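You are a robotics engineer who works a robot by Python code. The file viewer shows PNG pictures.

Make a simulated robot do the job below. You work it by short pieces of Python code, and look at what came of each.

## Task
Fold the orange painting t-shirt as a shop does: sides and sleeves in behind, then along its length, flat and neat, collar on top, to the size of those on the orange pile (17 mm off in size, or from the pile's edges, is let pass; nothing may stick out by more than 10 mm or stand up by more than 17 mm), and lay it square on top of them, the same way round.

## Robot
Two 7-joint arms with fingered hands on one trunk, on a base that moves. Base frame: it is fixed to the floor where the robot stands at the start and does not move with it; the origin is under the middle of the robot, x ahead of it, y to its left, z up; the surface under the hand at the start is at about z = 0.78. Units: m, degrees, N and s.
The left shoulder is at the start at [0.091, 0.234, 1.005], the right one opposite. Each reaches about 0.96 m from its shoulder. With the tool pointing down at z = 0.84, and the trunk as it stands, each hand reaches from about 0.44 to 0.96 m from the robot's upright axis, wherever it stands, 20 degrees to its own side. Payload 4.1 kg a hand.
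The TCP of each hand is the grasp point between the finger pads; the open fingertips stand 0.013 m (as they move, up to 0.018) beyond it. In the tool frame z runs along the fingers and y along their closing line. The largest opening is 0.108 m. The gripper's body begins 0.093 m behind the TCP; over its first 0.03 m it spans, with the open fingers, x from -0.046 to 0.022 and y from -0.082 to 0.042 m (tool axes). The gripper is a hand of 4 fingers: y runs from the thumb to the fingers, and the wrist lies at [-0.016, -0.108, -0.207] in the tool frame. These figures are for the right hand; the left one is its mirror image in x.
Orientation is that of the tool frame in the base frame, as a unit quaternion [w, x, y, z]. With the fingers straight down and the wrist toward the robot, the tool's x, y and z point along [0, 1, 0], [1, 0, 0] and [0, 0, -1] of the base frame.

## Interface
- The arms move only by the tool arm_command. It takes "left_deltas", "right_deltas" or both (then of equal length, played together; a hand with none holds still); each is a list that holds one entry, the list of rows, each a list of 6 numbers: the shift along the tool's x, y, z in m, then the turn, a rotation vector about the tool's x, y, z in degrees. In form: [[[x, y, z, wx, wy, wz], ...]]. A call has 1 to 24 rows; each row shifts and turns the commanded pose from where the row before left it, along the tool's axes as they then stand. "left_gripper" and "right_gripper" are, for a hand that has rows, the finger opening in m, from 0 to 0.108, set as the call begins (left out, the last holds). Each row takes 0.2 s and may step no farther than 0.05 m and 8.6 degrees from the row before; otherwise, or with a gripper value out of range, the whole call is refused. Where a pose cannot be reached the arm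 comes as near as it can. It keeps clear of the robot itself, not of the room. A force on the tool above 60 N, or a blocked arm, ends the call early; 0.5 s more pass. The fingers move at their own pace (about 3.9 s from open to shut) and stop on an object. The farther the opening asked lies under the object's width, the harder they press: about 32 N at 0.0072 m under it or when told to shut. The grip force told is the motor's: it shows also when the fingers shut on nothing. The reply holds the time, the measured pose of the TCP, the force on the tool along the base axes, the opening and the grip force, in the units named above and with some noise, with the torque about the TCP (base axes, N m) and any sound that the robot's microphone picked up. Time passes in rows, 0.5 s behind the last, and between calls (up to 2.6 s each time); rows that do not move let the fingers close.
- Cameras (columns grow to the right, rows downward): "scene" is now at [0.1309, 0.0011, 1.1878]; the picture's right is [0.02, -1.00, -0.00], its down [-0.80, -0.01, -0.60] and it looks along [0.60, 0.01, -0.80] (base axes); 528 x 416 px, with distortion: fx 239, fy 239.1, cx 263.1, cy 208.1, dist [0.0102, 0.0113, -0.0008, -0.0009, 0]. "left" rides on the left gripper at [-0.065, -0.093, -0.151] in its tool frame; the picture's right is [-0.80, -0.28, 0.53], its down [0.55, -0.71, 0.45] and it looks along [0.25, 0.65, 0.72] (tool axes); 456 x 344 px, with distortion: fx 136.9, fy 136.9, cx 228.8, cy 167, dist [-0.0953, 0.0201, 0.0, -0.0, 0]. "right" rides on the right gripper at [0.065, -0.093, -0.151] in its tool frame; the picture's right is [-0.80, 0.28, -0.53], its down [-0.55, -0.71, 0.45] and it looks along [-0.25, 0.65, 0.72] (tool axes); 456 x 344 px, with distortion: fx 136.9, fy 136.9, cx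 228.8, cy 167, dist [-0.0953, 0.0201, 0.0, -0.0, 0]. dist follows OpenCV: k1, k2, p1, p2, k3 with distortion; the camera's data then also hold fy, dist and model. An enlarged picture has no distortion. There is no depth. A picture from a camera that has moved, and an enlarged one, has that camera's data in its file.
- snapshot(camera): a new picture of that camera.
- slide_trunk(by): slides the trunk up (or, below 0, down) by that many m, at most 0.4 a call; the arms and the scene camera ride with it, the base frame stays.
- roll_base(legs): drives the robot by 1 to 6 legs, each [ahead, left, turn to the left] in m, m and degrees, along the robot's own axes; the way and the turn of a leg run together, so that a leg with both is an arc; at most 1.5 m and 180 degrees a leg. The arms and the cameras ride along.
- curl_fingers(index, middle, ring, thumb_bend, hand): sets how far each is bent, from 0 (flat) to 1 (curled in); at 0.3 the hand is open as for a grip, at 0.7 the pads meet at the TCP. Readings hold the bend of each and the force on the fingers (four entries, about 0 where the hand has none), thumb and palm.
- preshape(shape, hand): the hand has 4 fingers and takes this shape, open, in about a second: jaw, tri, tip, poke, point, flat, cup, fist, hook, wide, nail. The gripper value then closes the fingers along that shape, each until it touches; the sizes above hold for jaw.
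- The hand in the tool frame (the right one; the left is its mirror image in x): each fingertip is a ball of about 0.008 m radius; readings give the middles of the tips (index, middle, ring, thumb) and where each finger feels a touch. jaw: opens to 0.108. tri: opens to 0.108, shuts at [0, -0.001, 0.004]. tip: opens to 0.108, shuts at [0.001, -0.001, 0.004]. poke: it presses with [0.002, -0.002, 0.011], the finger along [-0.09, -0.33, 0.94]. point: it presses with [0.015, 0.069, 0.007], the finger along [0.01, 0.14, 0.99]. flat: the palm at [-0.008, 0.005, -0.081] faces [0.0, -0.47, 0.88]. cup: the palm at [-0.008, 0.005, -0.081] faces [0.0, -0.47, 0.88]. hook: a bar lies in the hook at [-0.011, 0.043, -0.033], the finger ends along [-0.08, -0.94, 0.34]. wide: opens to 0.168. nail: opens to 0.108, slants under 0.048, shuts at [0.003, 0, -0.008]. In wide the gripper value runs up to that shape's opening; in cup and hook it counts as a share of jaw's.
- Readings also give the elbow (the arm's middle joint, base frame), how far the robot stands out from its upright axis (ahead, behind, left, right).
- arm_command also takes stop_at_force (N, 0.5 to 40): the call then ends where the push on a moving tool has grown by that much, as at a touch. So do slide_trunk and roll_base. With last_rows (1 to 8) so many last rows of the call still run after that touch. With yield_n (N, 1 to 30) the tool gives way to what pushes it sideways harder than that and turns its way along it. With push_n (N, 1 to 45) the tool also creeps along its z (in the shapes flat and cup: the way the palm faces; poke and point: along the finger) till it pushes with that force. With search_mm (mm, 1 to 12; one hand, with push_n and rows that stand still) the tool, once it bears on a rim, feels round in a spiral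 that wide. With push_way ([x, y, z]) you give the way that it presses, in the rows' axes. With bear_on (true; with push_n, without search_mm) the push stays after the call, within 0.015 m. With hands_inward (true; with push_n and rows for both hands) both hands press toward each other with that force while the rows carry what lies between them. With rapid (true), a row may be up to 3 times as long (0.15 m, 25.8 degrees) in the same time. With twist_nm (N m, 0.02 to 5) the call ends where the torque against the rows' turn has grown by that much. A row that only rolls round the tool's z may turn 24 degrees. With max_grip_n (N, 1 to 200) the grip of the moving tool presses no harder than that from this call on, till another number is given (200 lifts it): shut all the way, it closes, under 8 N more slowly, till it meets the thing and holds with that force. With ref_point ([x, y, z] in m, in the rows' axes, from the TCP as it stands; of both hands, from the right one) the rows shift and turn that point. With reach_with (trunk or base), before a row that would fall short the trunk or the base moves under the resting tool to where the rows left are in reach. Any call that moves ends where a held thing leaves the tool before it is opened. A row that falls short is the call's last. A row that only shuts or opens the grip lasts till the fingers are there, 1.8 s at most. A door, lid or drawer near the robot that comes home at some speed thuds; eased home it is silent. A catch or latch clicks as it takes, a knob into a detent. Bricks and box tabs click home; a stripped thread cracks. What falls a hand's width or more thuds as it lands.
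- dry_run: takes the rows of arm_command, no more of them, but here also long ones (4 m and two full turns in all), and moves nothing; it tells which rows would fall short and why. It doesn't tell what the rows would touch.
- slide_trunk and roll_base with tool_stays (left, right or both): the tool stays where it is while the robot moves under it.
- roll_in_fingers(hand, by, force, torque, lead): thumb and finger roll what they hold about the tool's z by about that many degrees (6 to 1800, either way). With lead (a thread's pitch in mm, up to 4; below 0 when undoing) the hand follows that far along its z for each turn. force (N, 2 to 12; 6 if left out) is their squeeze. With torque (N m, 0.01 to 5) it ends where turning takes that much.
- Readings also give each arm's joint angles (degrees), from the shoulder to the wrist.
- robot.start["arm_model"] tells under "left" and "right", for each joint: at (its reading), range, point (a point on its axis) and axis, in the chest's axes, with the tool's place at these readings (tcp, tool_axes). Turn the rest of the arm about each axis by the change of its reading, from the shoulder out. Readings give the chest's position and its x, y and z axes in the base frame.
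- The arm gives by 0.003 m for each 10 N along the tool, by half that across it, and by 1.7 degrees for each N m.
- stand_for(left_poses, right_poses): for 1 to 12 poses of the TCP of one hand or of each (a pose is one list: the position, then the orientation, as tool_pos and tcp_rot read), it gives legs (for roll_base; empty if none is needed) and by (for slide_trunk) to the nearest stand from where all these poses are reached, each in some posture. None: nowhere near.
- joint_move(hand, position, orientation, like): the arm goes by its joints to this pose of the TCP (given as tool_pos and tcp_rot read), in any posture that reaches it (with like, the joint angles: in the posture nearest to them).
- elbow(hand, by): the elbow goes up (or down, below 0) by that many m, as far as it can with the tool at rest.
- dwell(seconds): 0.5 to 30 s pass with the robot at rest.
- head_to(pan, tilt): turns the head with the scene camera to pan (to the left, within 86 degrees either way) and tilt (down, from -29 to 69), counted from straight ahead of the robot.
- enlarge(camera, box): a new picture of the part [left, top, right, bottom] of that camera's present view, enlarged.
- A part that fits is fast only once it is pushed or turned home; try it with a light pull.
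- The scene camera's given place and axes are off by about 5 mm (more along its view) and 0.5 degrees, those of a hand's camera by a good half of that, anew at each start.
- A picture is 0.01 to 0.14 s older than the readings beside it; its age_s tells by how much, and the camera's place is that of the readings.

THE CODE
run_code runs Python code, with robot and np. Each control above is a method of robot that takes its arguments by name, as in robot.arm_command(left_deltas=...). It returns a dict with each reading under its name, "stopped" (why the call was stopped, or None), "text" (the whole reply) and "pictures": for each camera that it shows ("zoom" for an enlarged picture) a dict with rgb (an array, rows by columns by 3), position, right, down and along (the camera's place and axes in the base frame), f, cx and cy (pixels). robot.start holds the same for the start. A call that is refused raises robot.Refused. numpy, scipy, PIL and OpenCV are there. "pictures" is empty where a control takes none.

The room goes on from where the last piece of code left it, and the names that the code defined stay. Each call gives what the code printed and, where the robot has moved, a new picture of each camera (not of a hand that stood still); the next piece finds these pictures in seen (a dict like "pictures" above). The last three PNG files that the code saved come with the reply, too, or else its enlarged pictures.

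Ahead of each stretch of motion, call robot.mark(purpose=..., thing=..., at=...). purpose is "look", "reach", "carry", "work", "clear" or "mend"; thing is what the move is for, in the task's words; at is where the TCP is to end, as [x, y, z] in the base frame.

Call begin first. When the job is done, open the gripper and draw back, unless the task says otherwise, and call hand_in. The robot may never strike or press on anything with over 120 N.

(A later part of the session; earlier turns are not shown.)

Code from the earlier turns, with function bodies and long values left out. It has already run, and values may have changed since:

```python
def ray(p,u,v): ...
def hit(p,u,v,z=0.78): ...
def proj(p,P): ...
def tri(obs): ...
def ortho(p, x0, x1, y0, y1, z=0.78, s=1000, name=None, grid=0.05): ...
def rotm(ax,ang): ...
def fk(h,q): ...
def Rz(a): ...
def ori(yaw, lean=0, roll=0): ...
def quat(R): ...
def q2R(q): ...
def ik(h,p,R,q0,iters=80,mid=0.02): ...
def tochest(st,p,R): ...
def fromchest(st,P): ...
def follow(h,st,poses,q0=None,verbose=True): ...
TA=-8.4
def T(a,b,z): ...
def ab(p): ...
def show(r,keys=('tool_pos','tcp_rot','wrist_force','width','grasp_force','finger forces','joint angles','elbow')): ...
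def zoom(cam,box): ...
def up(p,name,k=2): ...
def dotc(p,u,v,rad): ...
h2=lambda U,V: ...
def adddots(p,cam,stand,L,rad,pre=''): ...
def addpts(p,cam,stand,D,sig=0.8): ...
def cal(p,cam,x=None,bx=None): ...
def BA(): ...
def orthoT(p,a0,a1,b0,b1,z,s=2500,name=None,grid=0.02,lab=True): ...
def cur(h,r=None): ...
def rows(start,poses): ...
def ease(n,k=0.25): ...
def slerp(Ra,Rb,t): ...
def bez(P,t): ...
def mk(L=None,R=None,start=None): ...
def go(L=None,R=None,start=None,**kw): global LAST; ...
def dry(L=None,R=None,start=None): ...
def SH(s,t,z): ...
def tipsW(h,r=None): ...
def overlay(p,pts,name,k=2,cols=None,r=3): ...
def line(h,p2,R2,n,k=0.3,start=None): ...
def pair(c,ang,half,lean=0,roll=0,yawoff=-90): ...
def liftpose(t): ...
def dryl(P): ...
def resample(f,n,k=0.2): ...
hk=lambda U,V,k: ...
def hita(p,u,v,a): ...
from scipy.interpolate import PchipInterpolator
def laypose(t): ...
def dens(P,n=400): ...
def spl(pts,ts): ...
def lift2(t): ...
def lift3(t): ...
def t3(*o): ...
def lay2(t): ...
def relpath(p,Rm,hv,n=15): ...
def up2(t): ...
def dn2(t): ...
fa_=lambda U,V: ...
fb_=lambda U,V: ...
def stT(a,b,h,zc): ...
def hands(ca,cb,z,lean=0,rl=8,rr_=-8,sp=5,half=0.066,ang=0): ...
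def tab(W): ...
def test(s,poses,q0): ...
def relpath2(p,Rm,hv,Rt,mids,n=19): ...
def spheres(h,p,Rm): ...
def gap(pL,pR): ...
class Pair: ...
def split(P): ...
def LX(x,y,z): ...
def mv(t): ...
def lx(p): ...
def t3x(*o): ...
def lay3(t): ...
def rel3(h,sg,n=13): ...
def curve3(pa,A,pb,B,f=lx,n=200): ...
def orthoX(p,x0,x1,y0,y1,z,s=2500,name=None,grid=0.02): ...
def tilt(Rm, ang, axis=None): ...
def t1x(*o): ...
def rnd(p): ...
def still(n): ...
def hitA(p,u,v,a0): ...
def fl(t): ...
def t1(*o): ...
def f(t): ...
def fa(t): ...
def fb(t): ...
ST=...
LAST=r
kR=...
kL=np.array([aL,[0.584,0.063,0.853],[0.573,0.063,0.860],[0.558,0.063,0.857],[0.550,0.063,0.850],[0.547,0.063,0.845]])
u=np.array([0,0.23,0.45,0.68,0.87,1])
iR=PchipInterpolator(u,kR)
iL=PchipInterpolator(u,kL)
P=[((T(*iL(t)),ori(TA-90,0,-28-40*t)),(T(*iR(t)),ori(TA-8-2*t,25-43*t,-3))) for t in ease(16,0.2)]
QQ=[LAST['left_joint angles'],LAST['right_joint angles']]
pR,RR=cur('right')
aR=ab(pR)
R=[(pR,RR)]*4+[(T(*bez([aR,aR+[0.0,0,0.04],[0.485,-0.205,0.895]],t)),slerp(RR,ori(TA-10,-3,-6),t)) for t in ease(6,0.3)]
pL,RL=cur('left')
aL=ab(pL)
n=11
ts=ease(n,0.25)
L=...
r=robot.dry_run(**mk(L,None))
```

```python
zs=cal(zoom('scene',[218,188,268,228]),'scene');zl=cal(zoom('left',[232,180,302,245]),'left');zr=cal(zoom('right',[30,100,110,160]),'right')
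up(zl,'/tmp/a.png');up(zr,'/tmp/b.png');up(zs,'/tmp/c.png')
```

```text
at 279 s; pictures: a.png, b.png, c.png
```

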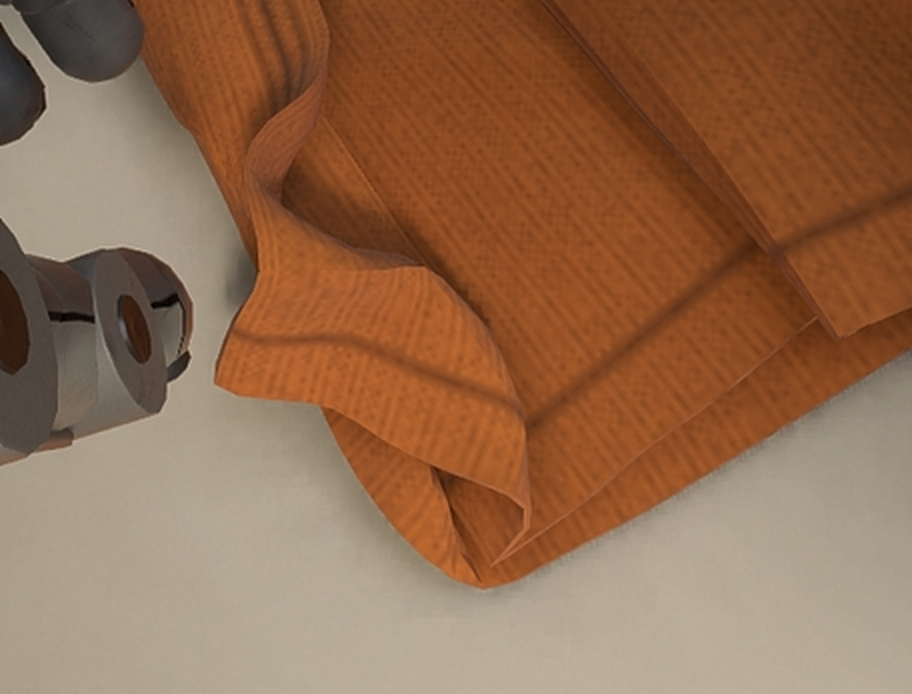

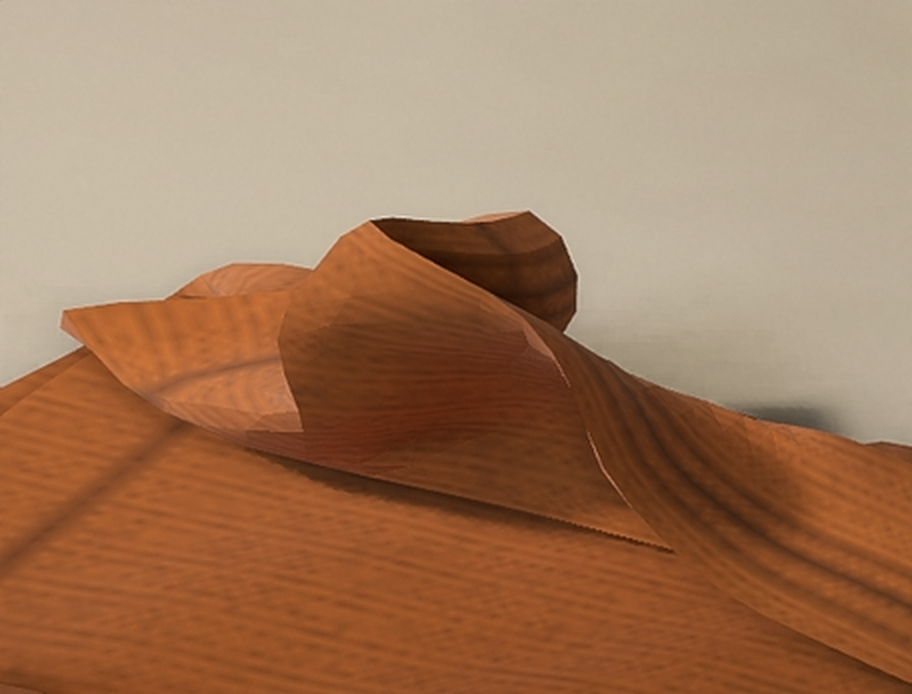

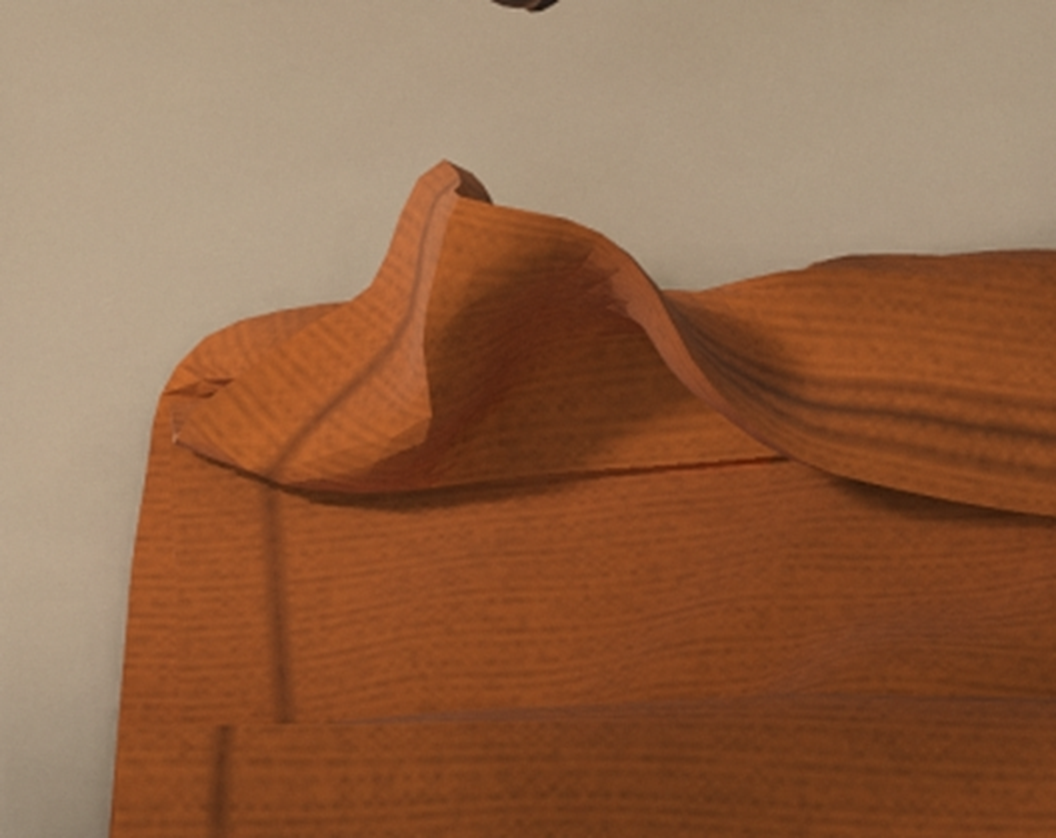

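```python
for n,o in [('tip',((zs,446,160),(zl,217,384),(zr,528,211))),('rib top',((zs,457,196),(zl,260,272),(zr,372,220))),('rib foot',((zs,430,415),(zl,424,266),(zr,302,428))),('inner bulge',((zs,175,440),(zl,528,510),(zr,63,320))),('seam bend',((zs,600,240),(zl,250,170),(zr,525,330))),('outer crease',((zs,163,396),(zl,483,588)))]:
    print(n,t3(*o))
```

```text
tip (array([0.5731, 0.0708, 0.814 ]), array([0.7, 0.9, 1.5]))
rib top (array([0.547 , 0.0654, 0.8315]), array([1. , 0.8, 1.4]))
rib foot (array([0.5279, 0.0696, 0.8037]), array([1.2, 0.7, 0.8]))
inner bulge (array([0.5365, 0.1103, 0.7916]), array([1.5, 0.9, 2. ]))
seam bend (array([0.5425, 0.0449, 0.8263]), array([0.4, 0.4, 0.6]))
outer crease (array([0.5532, 0.1156, 0.7821]), array([0.4, 0.4]))
at 279 s; pictures: none, as the robot has not moved
```

```python
pL,RL=cur('left');Rb=ori(TA-88,-1,0)
g=T(0.537,0.0,0.803)
L=[(bez([pL,g+[0,0,0.07],g+[0,0,0.04],g],t),slerp(RL,Rb,t)) for t in ease(7,0.3)]
robot.mark(purpose='work',thing='orange painting t-shirt: stroke the second side flat to the hem',at=rnd(T(0.536,0.047,0.797)))
go(L,None,left_gripper=0.015)
r=robot.arm_command(left_deltas=still(5),push_n=5);LAST=r;show(r)
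print(ab(cur('left')[0]),[ab(p) for p in tipsW('left')])
zl=cal(zoom('left',[180,130,340,300]),'left');zr=cal(zoom('right',[20,80,180,220]),'right')
```

```text
t 280.6 stopped None base [-0.1198, 0.012, -8.5] chest [-0.1132, 0.0072, 1.1283]
left {'tool_pos': [0.5316, -0.0785, 0.8029], 'tcp_rot': [0.007, 0.999, -0.053, -0.003], 'wrist_force': [-2.6, 0.9, -2.6], 'width': 0.0162, 'grasp_force': 8.0, 'finger forces': [0.0, 0.0, 0.0, 0.0, 0.0, 0.0], 'joint angles': [67.6, 37.7, -67.3, 90.4, 94.1, -54.1, -29.9], 'elbow': [0.368, 0.317, 1.049]}
right {'tool_pos': [0.4492, -0.2737, 0.8948], 'tcp_rot': [-0.009, 0.811, 0.582, 0.059], 'wrist_force': [-1.0, -0.2, 0.8], 'width': 0.0226, 'grasp_force': 0.1, 'finger forces': [0.1, 0.1, 0.0, 0.0, 0.0, 0.0], 'joint angles': [77.3, 67.5, -74.9, 116.7, -127.7, 70.2, -92.8], 'elbow': [0.158, -0.55, 1.178]}
  >> left joints allow a turn about the tool's z of: [140.0, -190.0]
left off mm [ 0.4 -0.1 -0.1] deg [0.2 0.3 0.3]
t 282.0 stopped None base [-0.1198, 0.012, -8.5] chest [-0.1145, 0.0075, 1.1285]
left {'tool_pos': [0.5318, -0.0795, 0.7953], 'tcp_rot': [0.009, 0.999, -0.053, 0.0], 'wrist_force': [-3.0, 1.2, 7.1], 'width': 0.0104, 'grasp_force': 0.5, 'finger forces': [0.1, 0.0, 0.0, 0.0, 0.0, 0.1], 'joint angles': [66.9, 37.1, -67.5, 89.6, 93.6, -53.6, -30.6], 'elbow': [0.367, 0.315, 1.044]}
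right {'tool_pos': [0.4487, -0.2734, 0.8952], 'tcp_rot': [-0.009, 0.81, 0.583, 0.059], 'wrist_force': [-0.9, 0.2, 0.8], 'width': 0.0226, 'grasp_force': 0.0, 'finger forces': [0.0, 0.0, 0.0, 0.1, 0.1, 0.0], 'joint angles': [77.3, 67.4, -74.9, 116.6, -127.7, 70.1, -92.9], 'elbow': [0.158, -0.549, 1.177]}
  >> left joints allow a turn about the tool's z of: [90.0, -190.0]
[ 0.5377 -0.001   0.7953] [array([ 0.5298, -0.013 ,  0.7909]), array([ 0.5479, -0.0124,  0.7924]), array([ 0.5647, -0.0071,  0.7957]), array([0.536 , 0.0116, 0.793 ])]
at 282 s; pictures: scene, left, 399_zoom.png, 400_zoom.png
```

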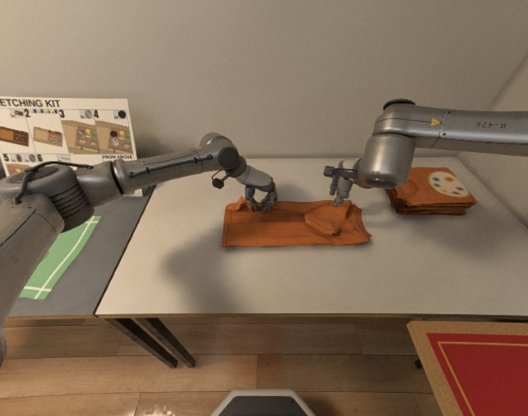

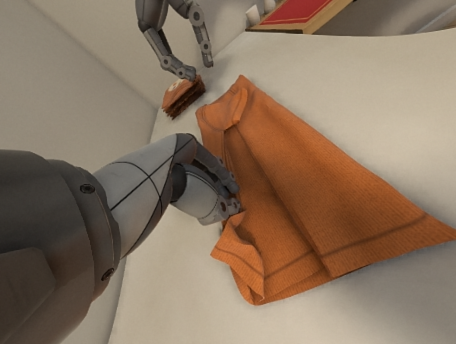

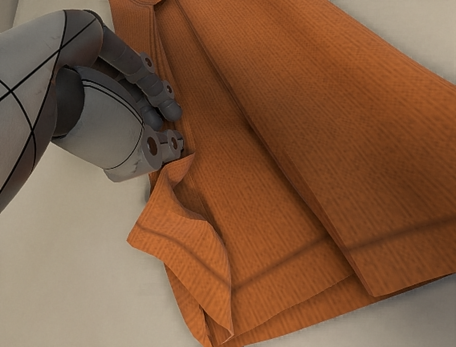

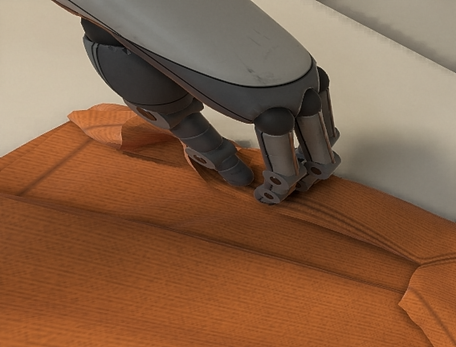

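```python
rw=[[0,-0.0028,0,0,0,0] for _ in range(8)]
r=robot.arm_command(left_deltas=[rw],left_gripper=0.056,push_n=4);LAST=r;show(r)
print(ab(cur('left')[0]),[ab(p) for p in tipsW('left')])
zl=cal(zoom('left',[180,140,330,300]),'left');zr=cal(zoom('right',[10,80,160,200]),'right');zs=cal(zoom('scene',[210,180,290,240]),'scene')
```

```text
t 284.3 stopped None base [-0.1198, 0.012, -8.5] chest [-0.1143, 0.0071, 1.1283]
left {'tool_pos': [0.534, -0.0588, 0.7953], 'tcp_rot': [0.01, 0.999, -0.053, -0.001], 'wrist_force': [-1.8, -3.5, 5.7], 'width': 0.0432, 'grasp_force': 1.4, 'finger forces': [0.1, 0.1, 0.0, 0.0, 0.1, 0.0], 'joint angles': [65.7, 39.5, -66.5, 90.9, 94.6, -54.0, -32.3], 'elbow': [0.362, 0.332, 1.044]}
right {'tool_pos': [0.4488, -0.2739, 0.8951], 'tcp_rot': [-0.009, 0.811, 0.582, 0.059], 'wrist_force': [-0.7, 0.6, 1.1], 'width': 0.0226, 'grasp_force': 0.1, 'finger forces': [0.0, 0.0, 0.0, 0.1, 0.0, 0.1], 'joint angles': [77.3, 67.4, -74.9, 116.6, -127.6, 70.1, -92.9], 'elbow': [0.158, -0.549, 1.177]}
  >> left joints allow a turn about the tool's z of: [140.0, -190.0]
[0.5369 0.0198 0.7953] [array([ 0.5307, -0.0118,  0.7918]), array([ 0.5482, -0.0113,  0.7913]), array([ 0.5649, -0.0064,  0.7957]), array([0.5365, 0.0417, 0.7933])]
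at 284 s; pictures: scene, left, 403_zoom.png, 404_zoom.png, 405_zoom.png
```

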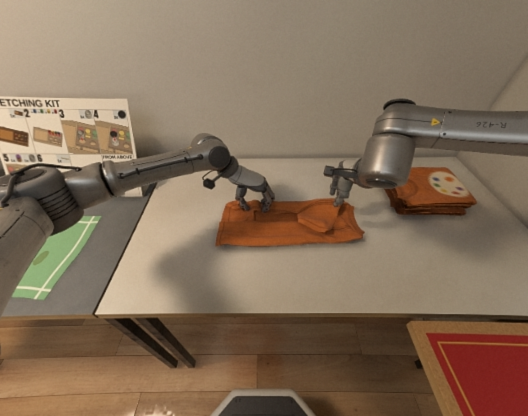

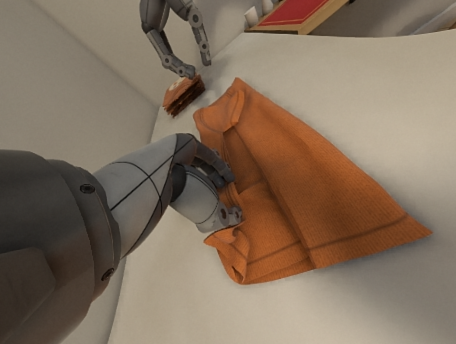

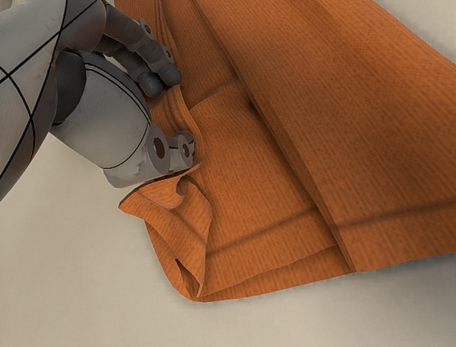

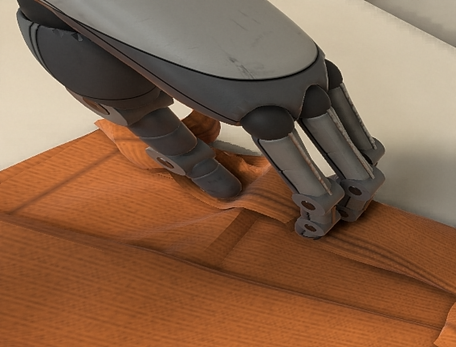

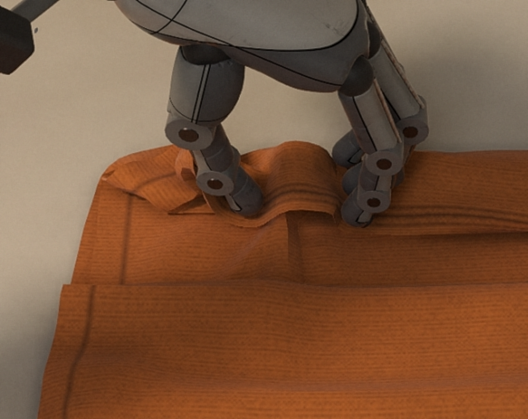

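```python
pL,RL=cur('left');aL=ab(pL)
L=[(T(*bez([aL,aL+[0,0,0.05],[0.535,0.06,0.885]],t)),slerp(RL,ori(TA-80,0,0),t)) for t in ease(6,0.3)]
robot.mark(purpose='mend',thing='orange painting t-shirt: the standing hem corner',at=rnd(L[-1][0]))
go(L,None)
zs=cal(zoom('scene',[205,175,385,275]),'scene');zl=cal(zoom('left',[215,170,325,275]),'left');zr=cal(zoom('right',[15,90,125,175]),'right')
up(zl,'/tmp/a.png');up(zr,'/tmp/b.png');orthoT(zs,0.36,0.64,-0.33,0.18,0.792,s=2000,name='/tmp/c.png')
```

```text
t 286.0 stopped None base [-0.1198, 0.012, -8.5] chest [-0.1132, 0.0076, 1.1283]
left {'tool_pos': [0.5379, -0.0159, 0.8807], 'tcp_rot': [-0.002, 1.0, 0.013, 0.0], 'wrist_force': [-2.0, -0.8, -5.7], 'width': 0.0542, 'grasp_force': 0.1, 'finger forces': [0.0, 0.0, 0.0, 0.0, 0.0, 0.0], 'joint angles': [69.4, 48.8, -63.1, 100.6, 94.0, -57.4, -19.4], 'elbow': [0.355, 0.379, 1.092]}
right {'tool_pos': [0.4494, -0.2734, 0.895], 'tcp_rot': [-0.009, 0.811, 0.582, 0.059], 'wrist_force': [-1.1, -0.3, 0.9], 'width': 0.0226, 'grasp_force': 0.0, 'finger forces': [0.1, 0.1, 0.0, 0.1, 0.1, 0.1], 'joint angles': [77.3, 67.5, -74.9, 116.7, -127.6, 70.2, -92.9], 'elbow': [0.158, -0.55, 1.178]}
  >> left joints allow a turn about the tool's z of: [160.0, -170.0]
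left off mm [-0.1  2.9 -4.3] deg [ 0.2  0.  -0.1]
at 286 s; pictures: scene, left, a.png, b.png, c.png
```

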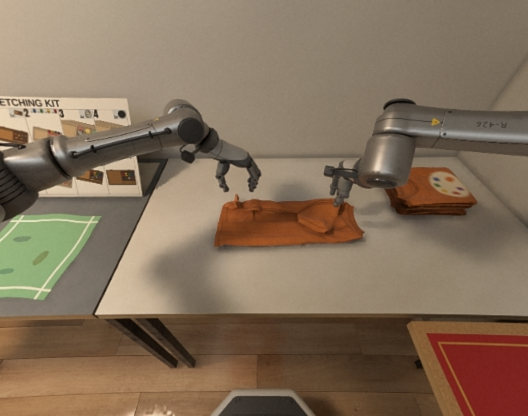

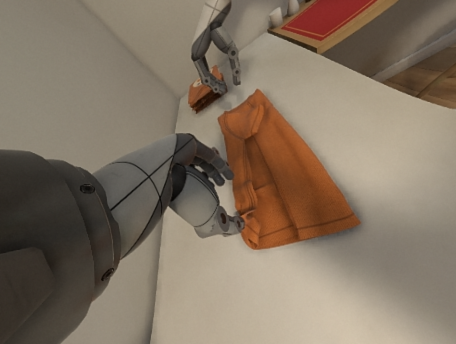

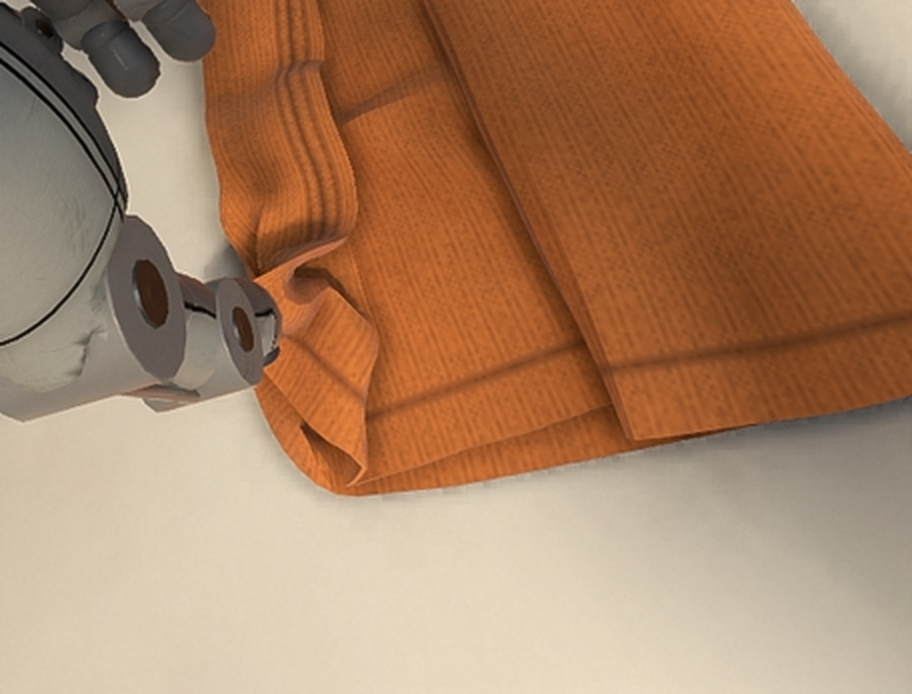

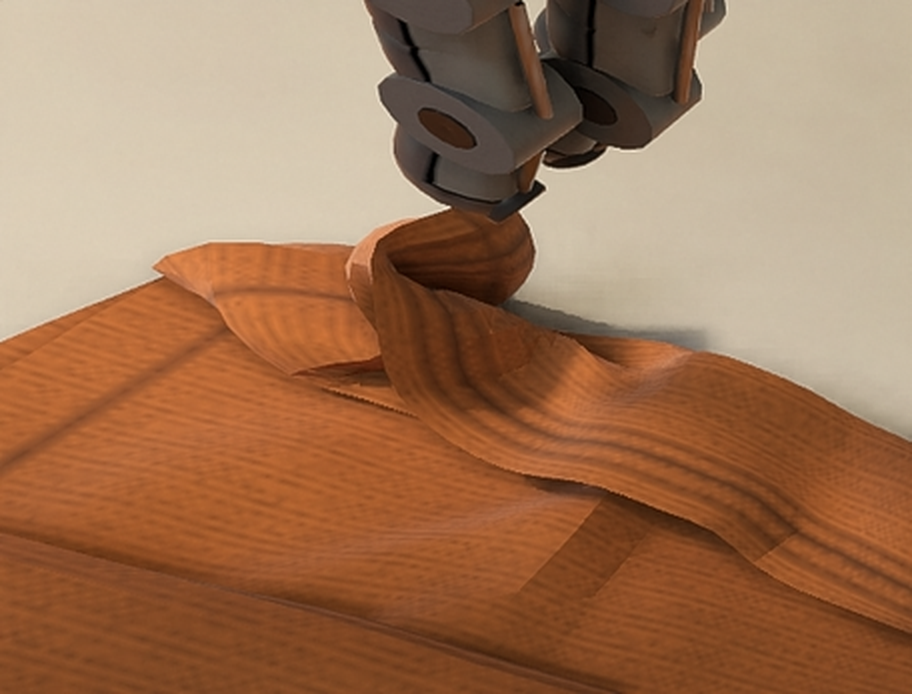

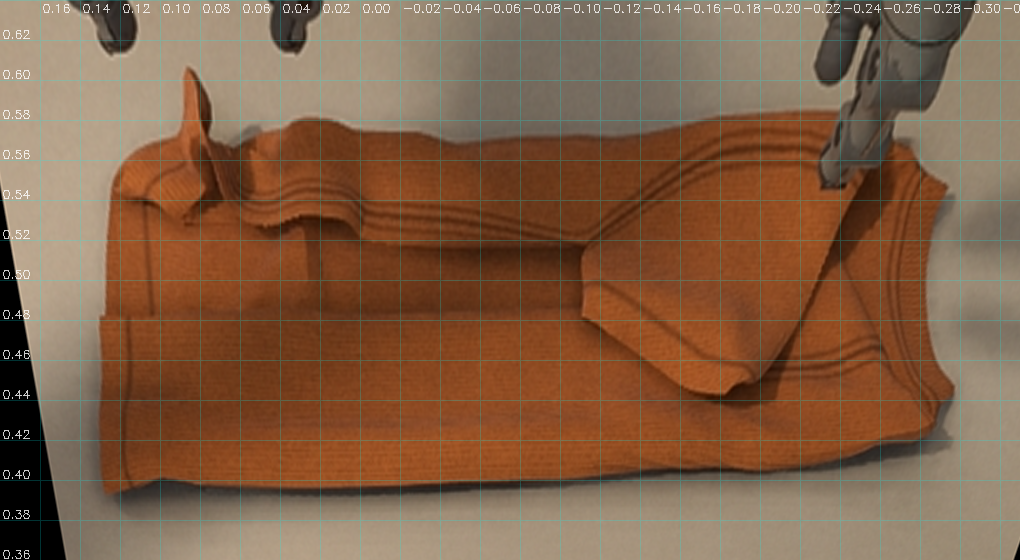

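```python
zs2=cal(zoom('scene',[214,188,264,228]),'scene');up(zs2,'/tmp/c.png')
zr2=cal(zoom('right',[35,100,95,146]),'right');up(zr2,'/tmp/b.png')
zl2=cal(zoom('left',[225,195,275,255]),'left');up(zl2,'/tmp/a.png')
```

```text
at 286 s; pictures: c.png, b.png, a.png
```

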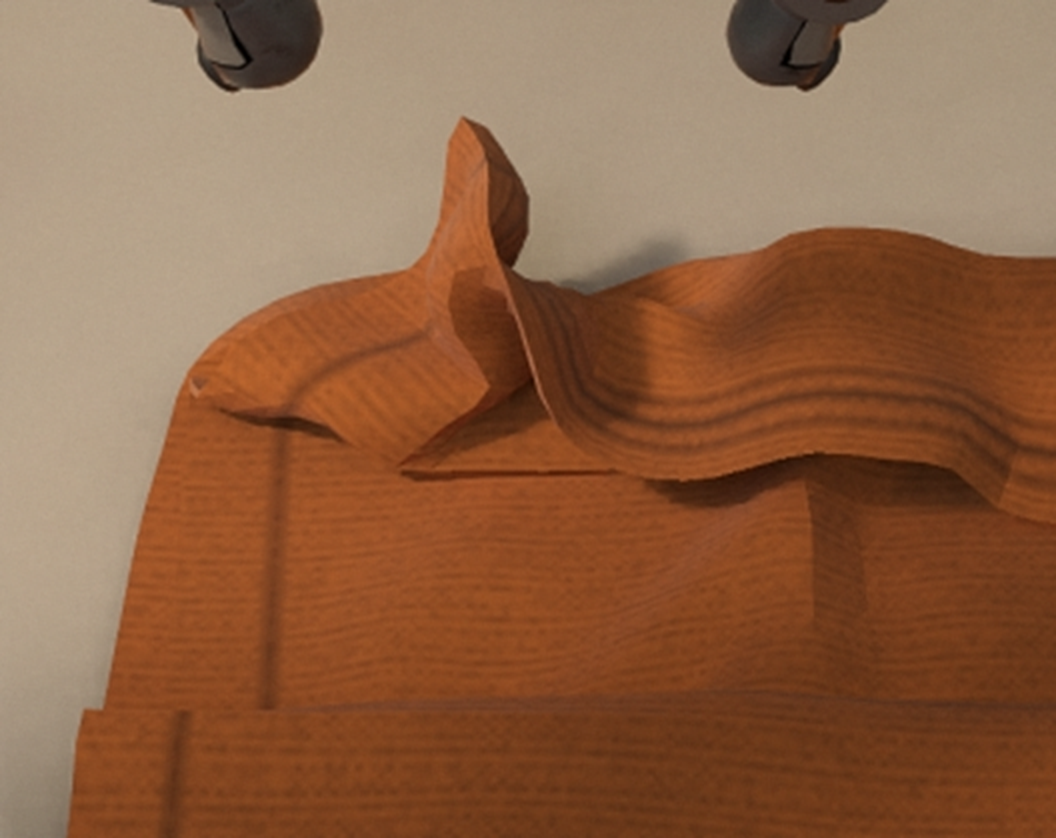

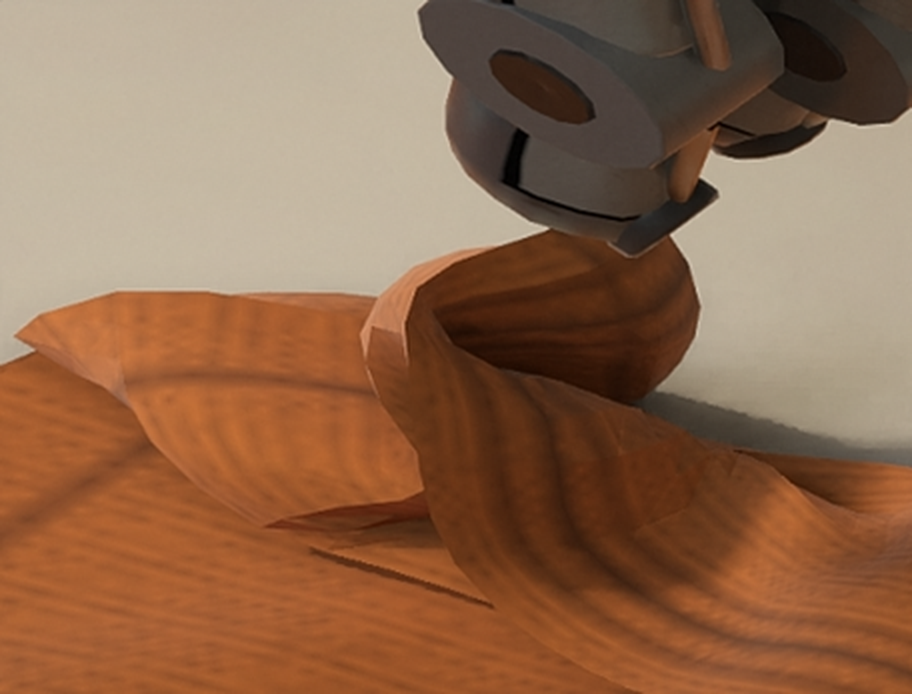

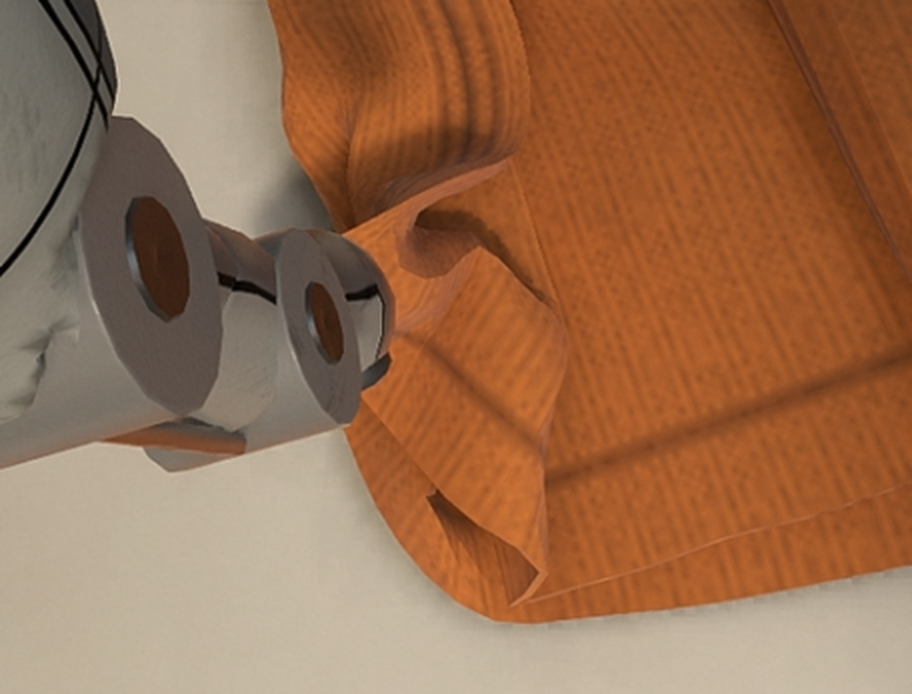

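```python
print(t3((zs2,528,210),(zr2,700,310)),t3((zs2,500,270),(zr2,415,300)),t3((zs2,464,118),(zr2,600,222)))
pL,RL=cur('left');pR,RR=cur('right')
gL=T(0.572,0.081,0.823);gR=T(0.548,-0.228,0.806)
ts=ease(7,0.3)
L=[(bez([pL,gL+[0,0,0.055],gL],t),slerp(RL,ori(TA-90,0,0),t)) for t in ts]
R=[(bez([pR,gR+[0,0,0.06],gR],t),slerp(RR,ori(TA-10,0,-5),t)) for t in ts]
robot.mark(purpose='mend',thing='orange painting t-shirt: take the standing hem corner, hold the shoulder down',at=rnd(gL))
go(L,R,left_gripper=0.03)
r=robot.arm_command(right_deltas=still(6),push_n=5,bear_on=True);LAST=r;show(r)
zl=cal(zoom('left',[180,140,310,280]),'left');zs=cal(zoom('scene',[205,175,285,235]),'scene')
```

```text
(array([0.5813, 0.0738, 0.7984]), array([2., 2.])) (array([0.5518, 0.0746, 0.8164]), array([3.3, 3.3])) (array([0.5834, 0.0819, 0.8112]), array([1.7, 1.7]))
t 287.9 stopped None base [-0.1198, 0.012, -8.5] chest [-0.1128, 0.0074, 1.1292]
left {'tool_pos': [0.578, -0.0042, 0.8224], 'tcp_rot': [0.0, 0.997, -0.071, -0.002], 'wrist_force': [-2.5, 0.4, -3.0], 'width': 0.0316, 'grasp_force': 0.0, 'finger forces': [0.0, 0.1, 0.0, 0.0, 0.0, 0.0], 'joint angles': [67.1, 41.9, -61.9, 83.2, 102.2, -62.4, -44.0], 'elbow': [0.363, 0.344, 1.062]}
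right {'tool_pos': [0.5094, -0.3052, 0.8054], 'tcp_rot': [-0.026, 0.809, 0.586, 0.036], 'wrist_force': [-0.7, -0.5, -0.2], 'width': 0.0226, 'grasp_force': 0.0, 'finger forces': [0.0, 0.0, 0.0, 0.1, 0.1, 0.1], 'joint angles': [70.9, 61.0, -78.1, 98.5, -129.1, 58.5, -102.3], 'elbow': [0.18, -0.534, 1.128]}
  >> left joints allow a turn about the tool's z of: [70.0, -200.0]
  >> right joints allow a turn about the tool's z of: [310.0, -30.0]
left off mm [ 0.3 -0.8 -0.6] deg [0.  0.2 0.3]
right off mm [ 0.6  0.4 -0.6] deg [ 0.1 -0.   0.2]
t 289.2 stopped None base [-0.1198, 0.012, -8.5] chest [-0.1131, 0.0075, 1.1292]
left {'tool_pos': [0.5779, -0.0041, 0.8226], 'tcp_rot': [0.0, 0.997, -0.071, -0.002], 'wrist_force': [-2.0, 1.1, -3.1], 'width': 0.0316, 'grasp_force': 0.1, 'finger forces': [0.0, 0.0, 0.1, 0.0, 0.0, 0.0], 'joint angles': [67.2, 41.9, -61.9, 83.2, 102.1, -62.4, -44.0], 'elbow': [0.363, 0.344, 1.062]}
right {'tool_pos': [0.51, -0.3045, 0.7988], 'tcp_rot': [-0.025, 0.809, 0.587, 0.037], 'wrist_force': [-0.9, -0.7, 3.4], 'width': 0.0229, 'grasp_force': 0.1, 'finger forces': [0.1, 0.0, 0.0, 0.1, 0.0, 0.0], 'joint angles': [70.4, 60.5, -78.3, 98.1, -129.9, 58.2, -102.0], 'elbow': [0.181, -0.533, 1.124]}
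  >> right joints allow a turn about the tool's z of: [310.0, -30.0]
at 289 s; pictures: scene, right, left, 417_zoom.png, 418_zoom.png
```

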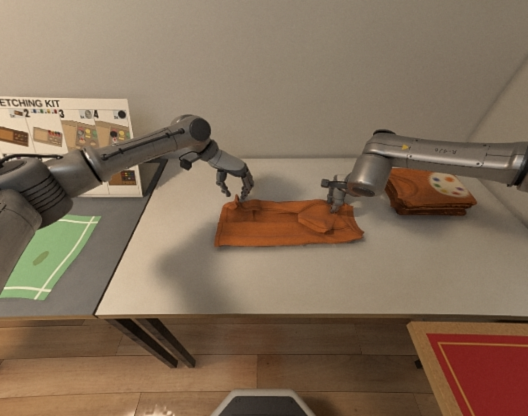

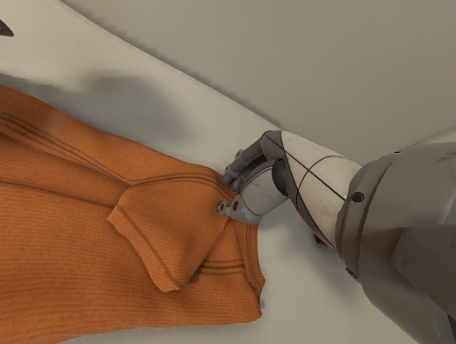

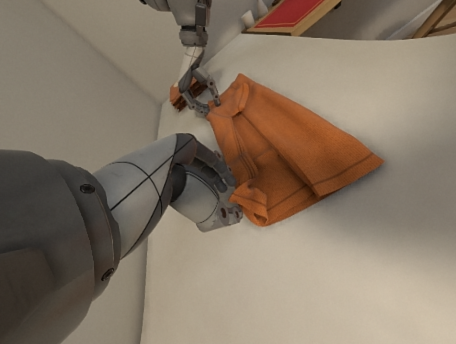

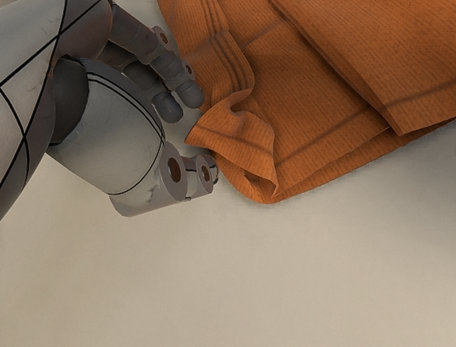

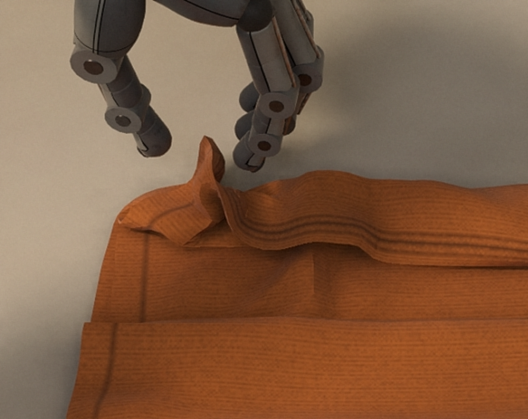

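```python
pL,RL=cur('left')
L=line('left',T(0.573,0.080,0.8145),RL,2);L+=[L[-1]]*6
go(L,None,left_gripper=0,max_grip_n=10)
zl=cal(zoom('left',[180,140,310,280]),'left');zs=cal(zoom('scene',[205,175,285,235]),'scene')
pL,RL=cur('left');aL=ab(pL)
n=12;ts=ease(n,0.15)
L=[(T(*bez([aL,[0.56,0.09,0.832],[0.538,0.118,0.828]],t)),ori(TA-90+85*t,-15*t,0)) for t in ts]
dry(L,None)
```

```text
t 291.3 stopped None base [-0.1198, 0.012, -8.5] chest [-0.1133, 0.0076, 1.1292]
left {'tool_pos': [0.5785, -0.0047, 0.8147], 'tcp_rot': [0.0, 0.997, -0.071, -0.002], 'wrist_force': [-2.3, 1.2, -4.8], 'width': 0.0, 'grasp_force': 9.5, 'finger forces': [0.1, 0.0, 0.0, 0.0, 0.1, 0.0], 'joint angles': [66.6, 41.4, -62.0, 82.5, 101.8, -62.1, -44.6], 'elbow': [0.362, 0.342, 1.057]}
right {'tool_pos': [0.5102, -0.304, 0.7988], 'tcp_rot': [-0.025, 0.809, 0.587, 0.037], 'wrist_force': [-0.5, -1.5, 5.5], 'width': 0.0209, 'grasp_force': 0.1, 'finger forces': [0.0, 0.0, 0.0, 0.0, 0.1, 0.1], 'joint angles': [70.4, 60.4, -78.3, 98.0, -130.0, 58.3, -101.9], 'elbow': [0.182, -0.532, 1.123]}
  >> left joints allow a turn about the tool's z of: [70.0, -200.0]
left off mm [-0.  -0.1  0.2] deg [0. 0. 0.]
every row is in reach
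left fingertips at the last pose, as now bent (base frame): [[0.55, 0.029, 0.824], [0.555, 0.047, 0.823], [0.556, 0.065, 0.827], [0.54, 0.041, 0.82]]
at 291 s; pictures: scene, left, 421_zoom.png, 422_zoom.png
```

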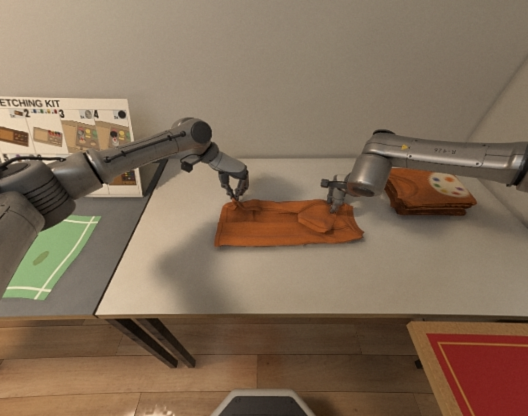

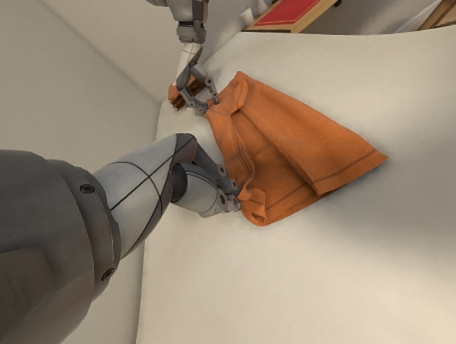

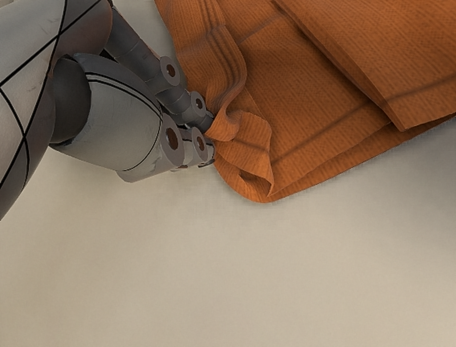

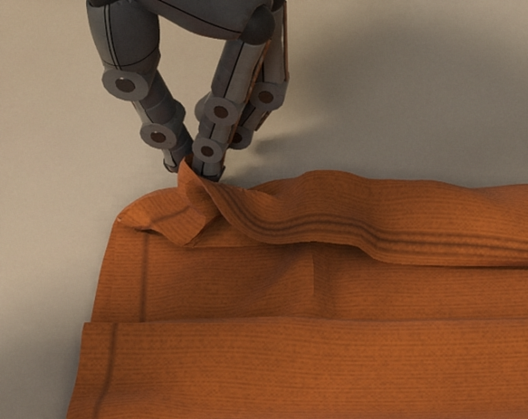

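```python
robot.mark(purpose='work',thing='orange painting t-shirt: lay the second hem corner in flat',at=rnd(L[-1][0]))
go(L,None)
zl=cal(zoom('left',[190,130,390,300]),'left');zs=cal(zoom('scene',[195,175,315,265]),'scene');zr=cal(zoom('right',[0,90,200,260]),'right')
```

```text
t 294.3 stopped None base [-0.1198, 0.012, -8.5] chest [-0.1139, 0.0078, 1.1285]
left {'tool_pos': [0.549, 0.039, 0.8279], 'tcp_rot': [0.102, 0.78, 0.613, 0.081], 'wrist_force': [-0.7, -2.1, 0.2], 'width': 0.0, 'grasp_force': 10.4, 'finger forces': [0.0, 0.0, 0.1, 0.1, 0.0, 0.0], 'joint angles': [41.2, 42.2, -56.7, 117.7, 9.4, -77.3, 69.9], 'elbow': [0.276, 0.401, 0.928]}
right {'tool_pos': [0.5103, -0.304, 0.7987], 'tcp_rot': [-0.025, 0.809, 0.587, 0.037], 'wrist_force': [-1.0, -1.9, 4.5], 'width': 0.0223, 'grasp_force': 0.0, 'finger forces': [0.0, 0.0, 0.0, 0.0, 0.1, 0.0], 'joint angles': [70.4, 60.3, -78.3, 97.9, -129.9, 58.2, -102.0], 'elbow': [0.182, -0.532, 1.123]}
  >> left joints allow a turn about the tool's z of: [260.0, -80.0]
left off mm [-0.5  0.9 -0.1] deg [ 0.1  0.  -0.3]
at 294 s; pictures: scene, left, 426_zoom.png, 427_zoom.png, 428_zoom.png
```

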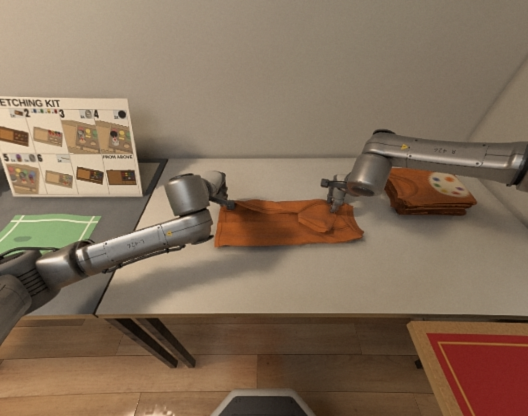

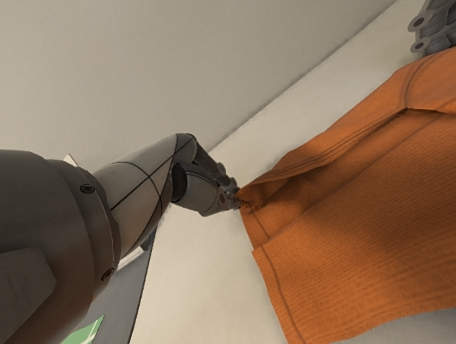

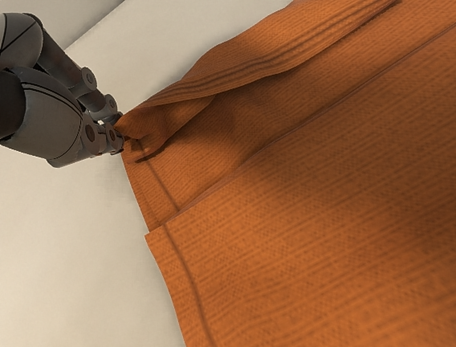

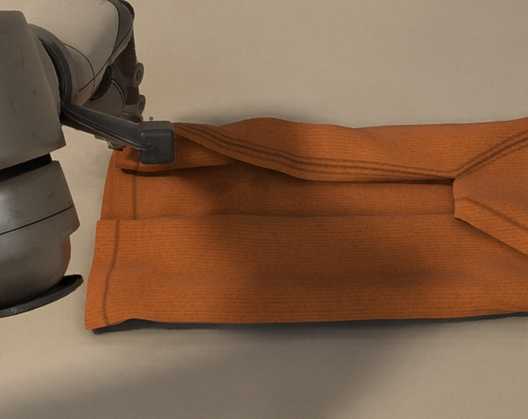

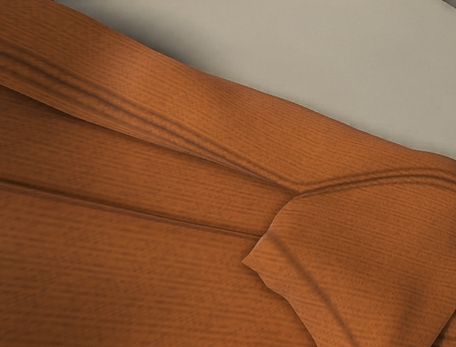

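```python
pL,RL=cur('left');aL=ab(pL)
L=[(T(*bez([aL,[0.518,0.127,0.83],[0.506,0.131,0.814]],t)),ori(TA-5,-15-11*t,0)) for t in ease(6,0.3)]
QQ=[LAST['left_joint angles'],LAST['right_joint angles']];test(ST,[(L[-1],cur('right'))],QQ)
r=robot.dry_run(**mk(L,None));print(r['text'])
if 'every row is in reach' in r['text']:
    go(L,None)
    zl=cal(zoom('left',[190,130,390,300]),'left');zs=cal(zoom('scene',[195,175,315,265]),'scene');zr=cal(zoom('right',[0,60,200,230]),'right')
```

```text
l err 0.000 [ 23.  34. -46. 121. -12. -71.  60.] sh [-0.04  0.23  1.13] elb [0.13 0.41 0.84] wr [0.32 0.16 0.96]
r err 0.000 [  75.   60.  -86.   97. -128.   55.  -99.] sh [-0.03 -0.24  1.14] elb [ 0.26 -0.49  1.15] wr [ 0.43 -0.24  1.01]
every row is in reach
left fingertips at the last pose, as now bent (base frame): [[0.524, 0.045, 0.811], [0.525, 0.064, 0.81], [0.527, 0.081, 0.813], [0.514, 0.055, 0.805]]
t 296.0 stopped None base [-0.1197, 0.012, -8.5] chest [-0.1141, 0.0081, 1.1289]
left {'tool_pos': [0.5196, 0.0553, 0.8138], 'tcp_rot': [0.176, 0.764, 0.605, 0.139], 'wrist_force': [0.2, -2.2, 0.3], 'width': 0.0, 'grasp_force': 10.5, 'finger forces': [0.0, 0.0, 0.0, 0.0, 0.0, 0.0], 'joint angles': [31.8, 43.8, -59.0, 121.2, -10.9, -71.9, 75.7], 'elbow': [0.229, 0.428, 0.896]}
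right {'tool_pos': [0.5102, -0.3036, 0.7973], 'tcp_rot': [-0.025, 0.809, 0.587, 0.037], 'wrist_force': [0.2, -1.0, 5.4], 'width': 0.0159, 'grasp_force': 1.6, 'finger forces': [0.1, 0.0, 0.0, 0.0, 0.0, 0.0], 'joint angles': [70.2, 60.2, -78.3, 97.8, -130.2, 58.0, -101.9], 'elbow': [0.182, -0.532, 1.122]}
  >> left joints allow a turn about the tool's z of: [110.0, -90.0]
left off mm [-0.1 -0.4 -0.2] deg [-0.   0.1  0.1]
at 296 s; pictures: scene, right, left, 432_zoom.png, 433_zoom.png, 434_zoom.png
```

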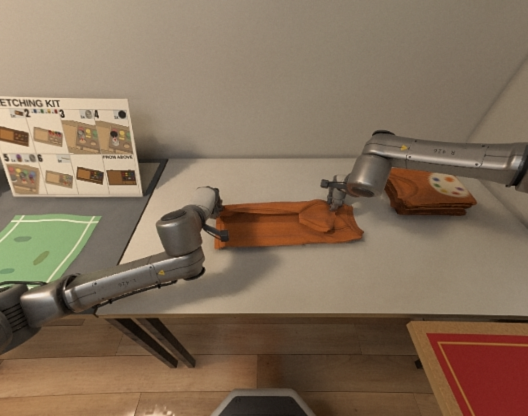

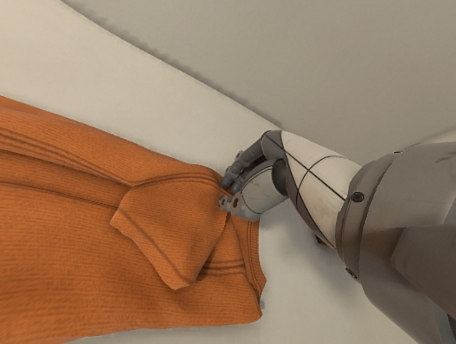

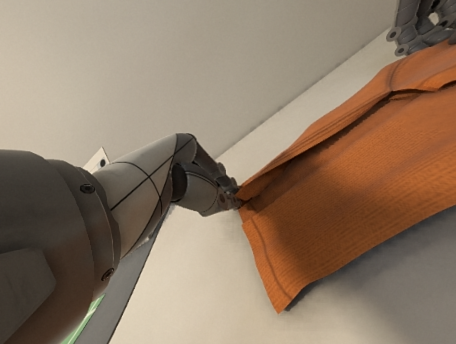

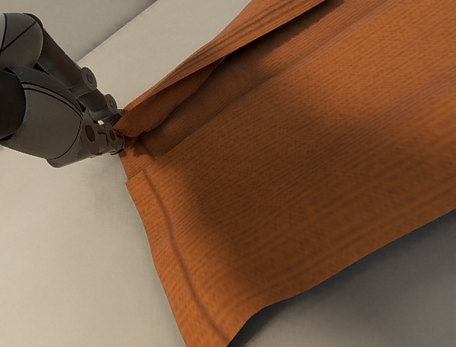

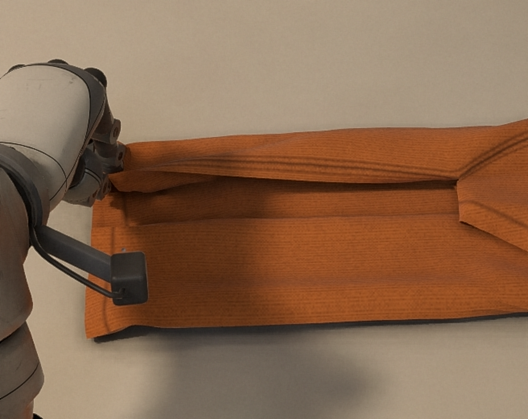

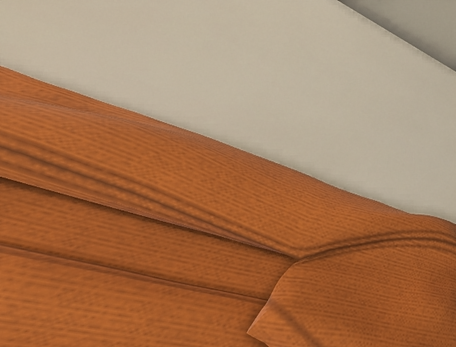

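```python
pL,RL=cur('left');pR,RR=cur('right');aL=ab(pL);aR=ab(pR)
ts=ease(7,0.3)
L=[(pL,RL)]*3+[(T(*bez([aL,aL+[-0.005,0.003,0.05],[0.49,0.125,0.895]],t)),slerp(RL,ori(TA-3,0,8),t)) for t in ts]
R=[(pR,RR)]*3+[(T(*bez([aR,aR+[0,0,0.06],[0.50,-0.235,0.895]],t)),slerp(RR,ori(TA,0,-18),t)) for t in ts]
r=robot.dry_run(**mk(L,R));print(r['text'])
if 'every row is in reach' in r['text']:
    robot.mark(purpose='clear',thing='orange painting t-shirt: both sides folded in',at=rnd(L[-1][0]))
    go(L,R,left_gripper=0.016)
    zs=cal(zoom('scene',[205,175,385,275]),'scene');zl=cal(seen['left'],'left') 
    zl=cal(zoom('left',[215,80,456,300]),'left');zr=cal(zoom('right',[20,110,290,330]),'right')
    up(zl,'/tmp/a.png');up(zr,'/tmp/b.png');orthoT(zs,0.36,0.64,-0.33,0.18,0.792,s=2000,name='/tmp/c.png')
```

```text
every row is in reach
left fingertips at the last pose, as now bent (base frame): [[0.505, 0.042, 0.891], [0.506, 0.061, 0.889], [0.509, 0.078, 0.89], [0.494, 0.052, 0.89]]
right fingertips at the last pose, as now bent (base frame): [[0.477, -0.3, 0.891], [0.472, -0.316, 0.887], [0.467, -0.333, 0.883], [0.448, -0.303, 0.891]]
t 299.2 stopped None base [-0.1198, 0.012, -8.5] chest [-0.1137, 0.0074, 1.1279]
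left {'tool_pos': [0.5029, 0.0516, 0.8954], 'tcp_rot': [0.045, 0.772, 0.631, -0.055], 'wrist_force': [0.1, 0.5, -2.8], 'width': 0.0177, 'grasp_force': 0.1, 'finger forces': [0.0, 0.1, 0.0, 0.0, 0.1, 0.1], 'joint angles': [46.8, 47.5, -46.5, 127.4, 38.3, -88.5, 72.5], 'elbow': [0.296, 0.42, 0.977]}
right {'tool_pos': [0.4603, -0.3065, 0.8923], 'tcp_rot': [-0.102, 0.749, 0.643, 0.119], 'wrist_force': [0.5, -0.3, 0.5], 'width': 0.0232, 'grasp_force': 0.0, 'finger forces': [0.1, 0.0, 0.0, 0.0, 0.0, 0.1], 'joint angles': [69.9, 76.5, -73.5, 107.4, -110.5, 43.6, -116.7], 'elbow': [0.099, -0.584, 1.17]}
  >> left joints allow a turn about the tool's z of: [240.0, -90.0]
  >> right joints allow a turn about the tool's z of: [330.0, -20.0]
left off mm [-0.1 -0.5  0.4] deg [-0.2  0.  -0.1]
right off mm [-0.  -1.  -2.7] deg [ 0.  -0.  -0.3]
at 299 s; pictures: scene, right, left, a.png, b.png, c.png
```

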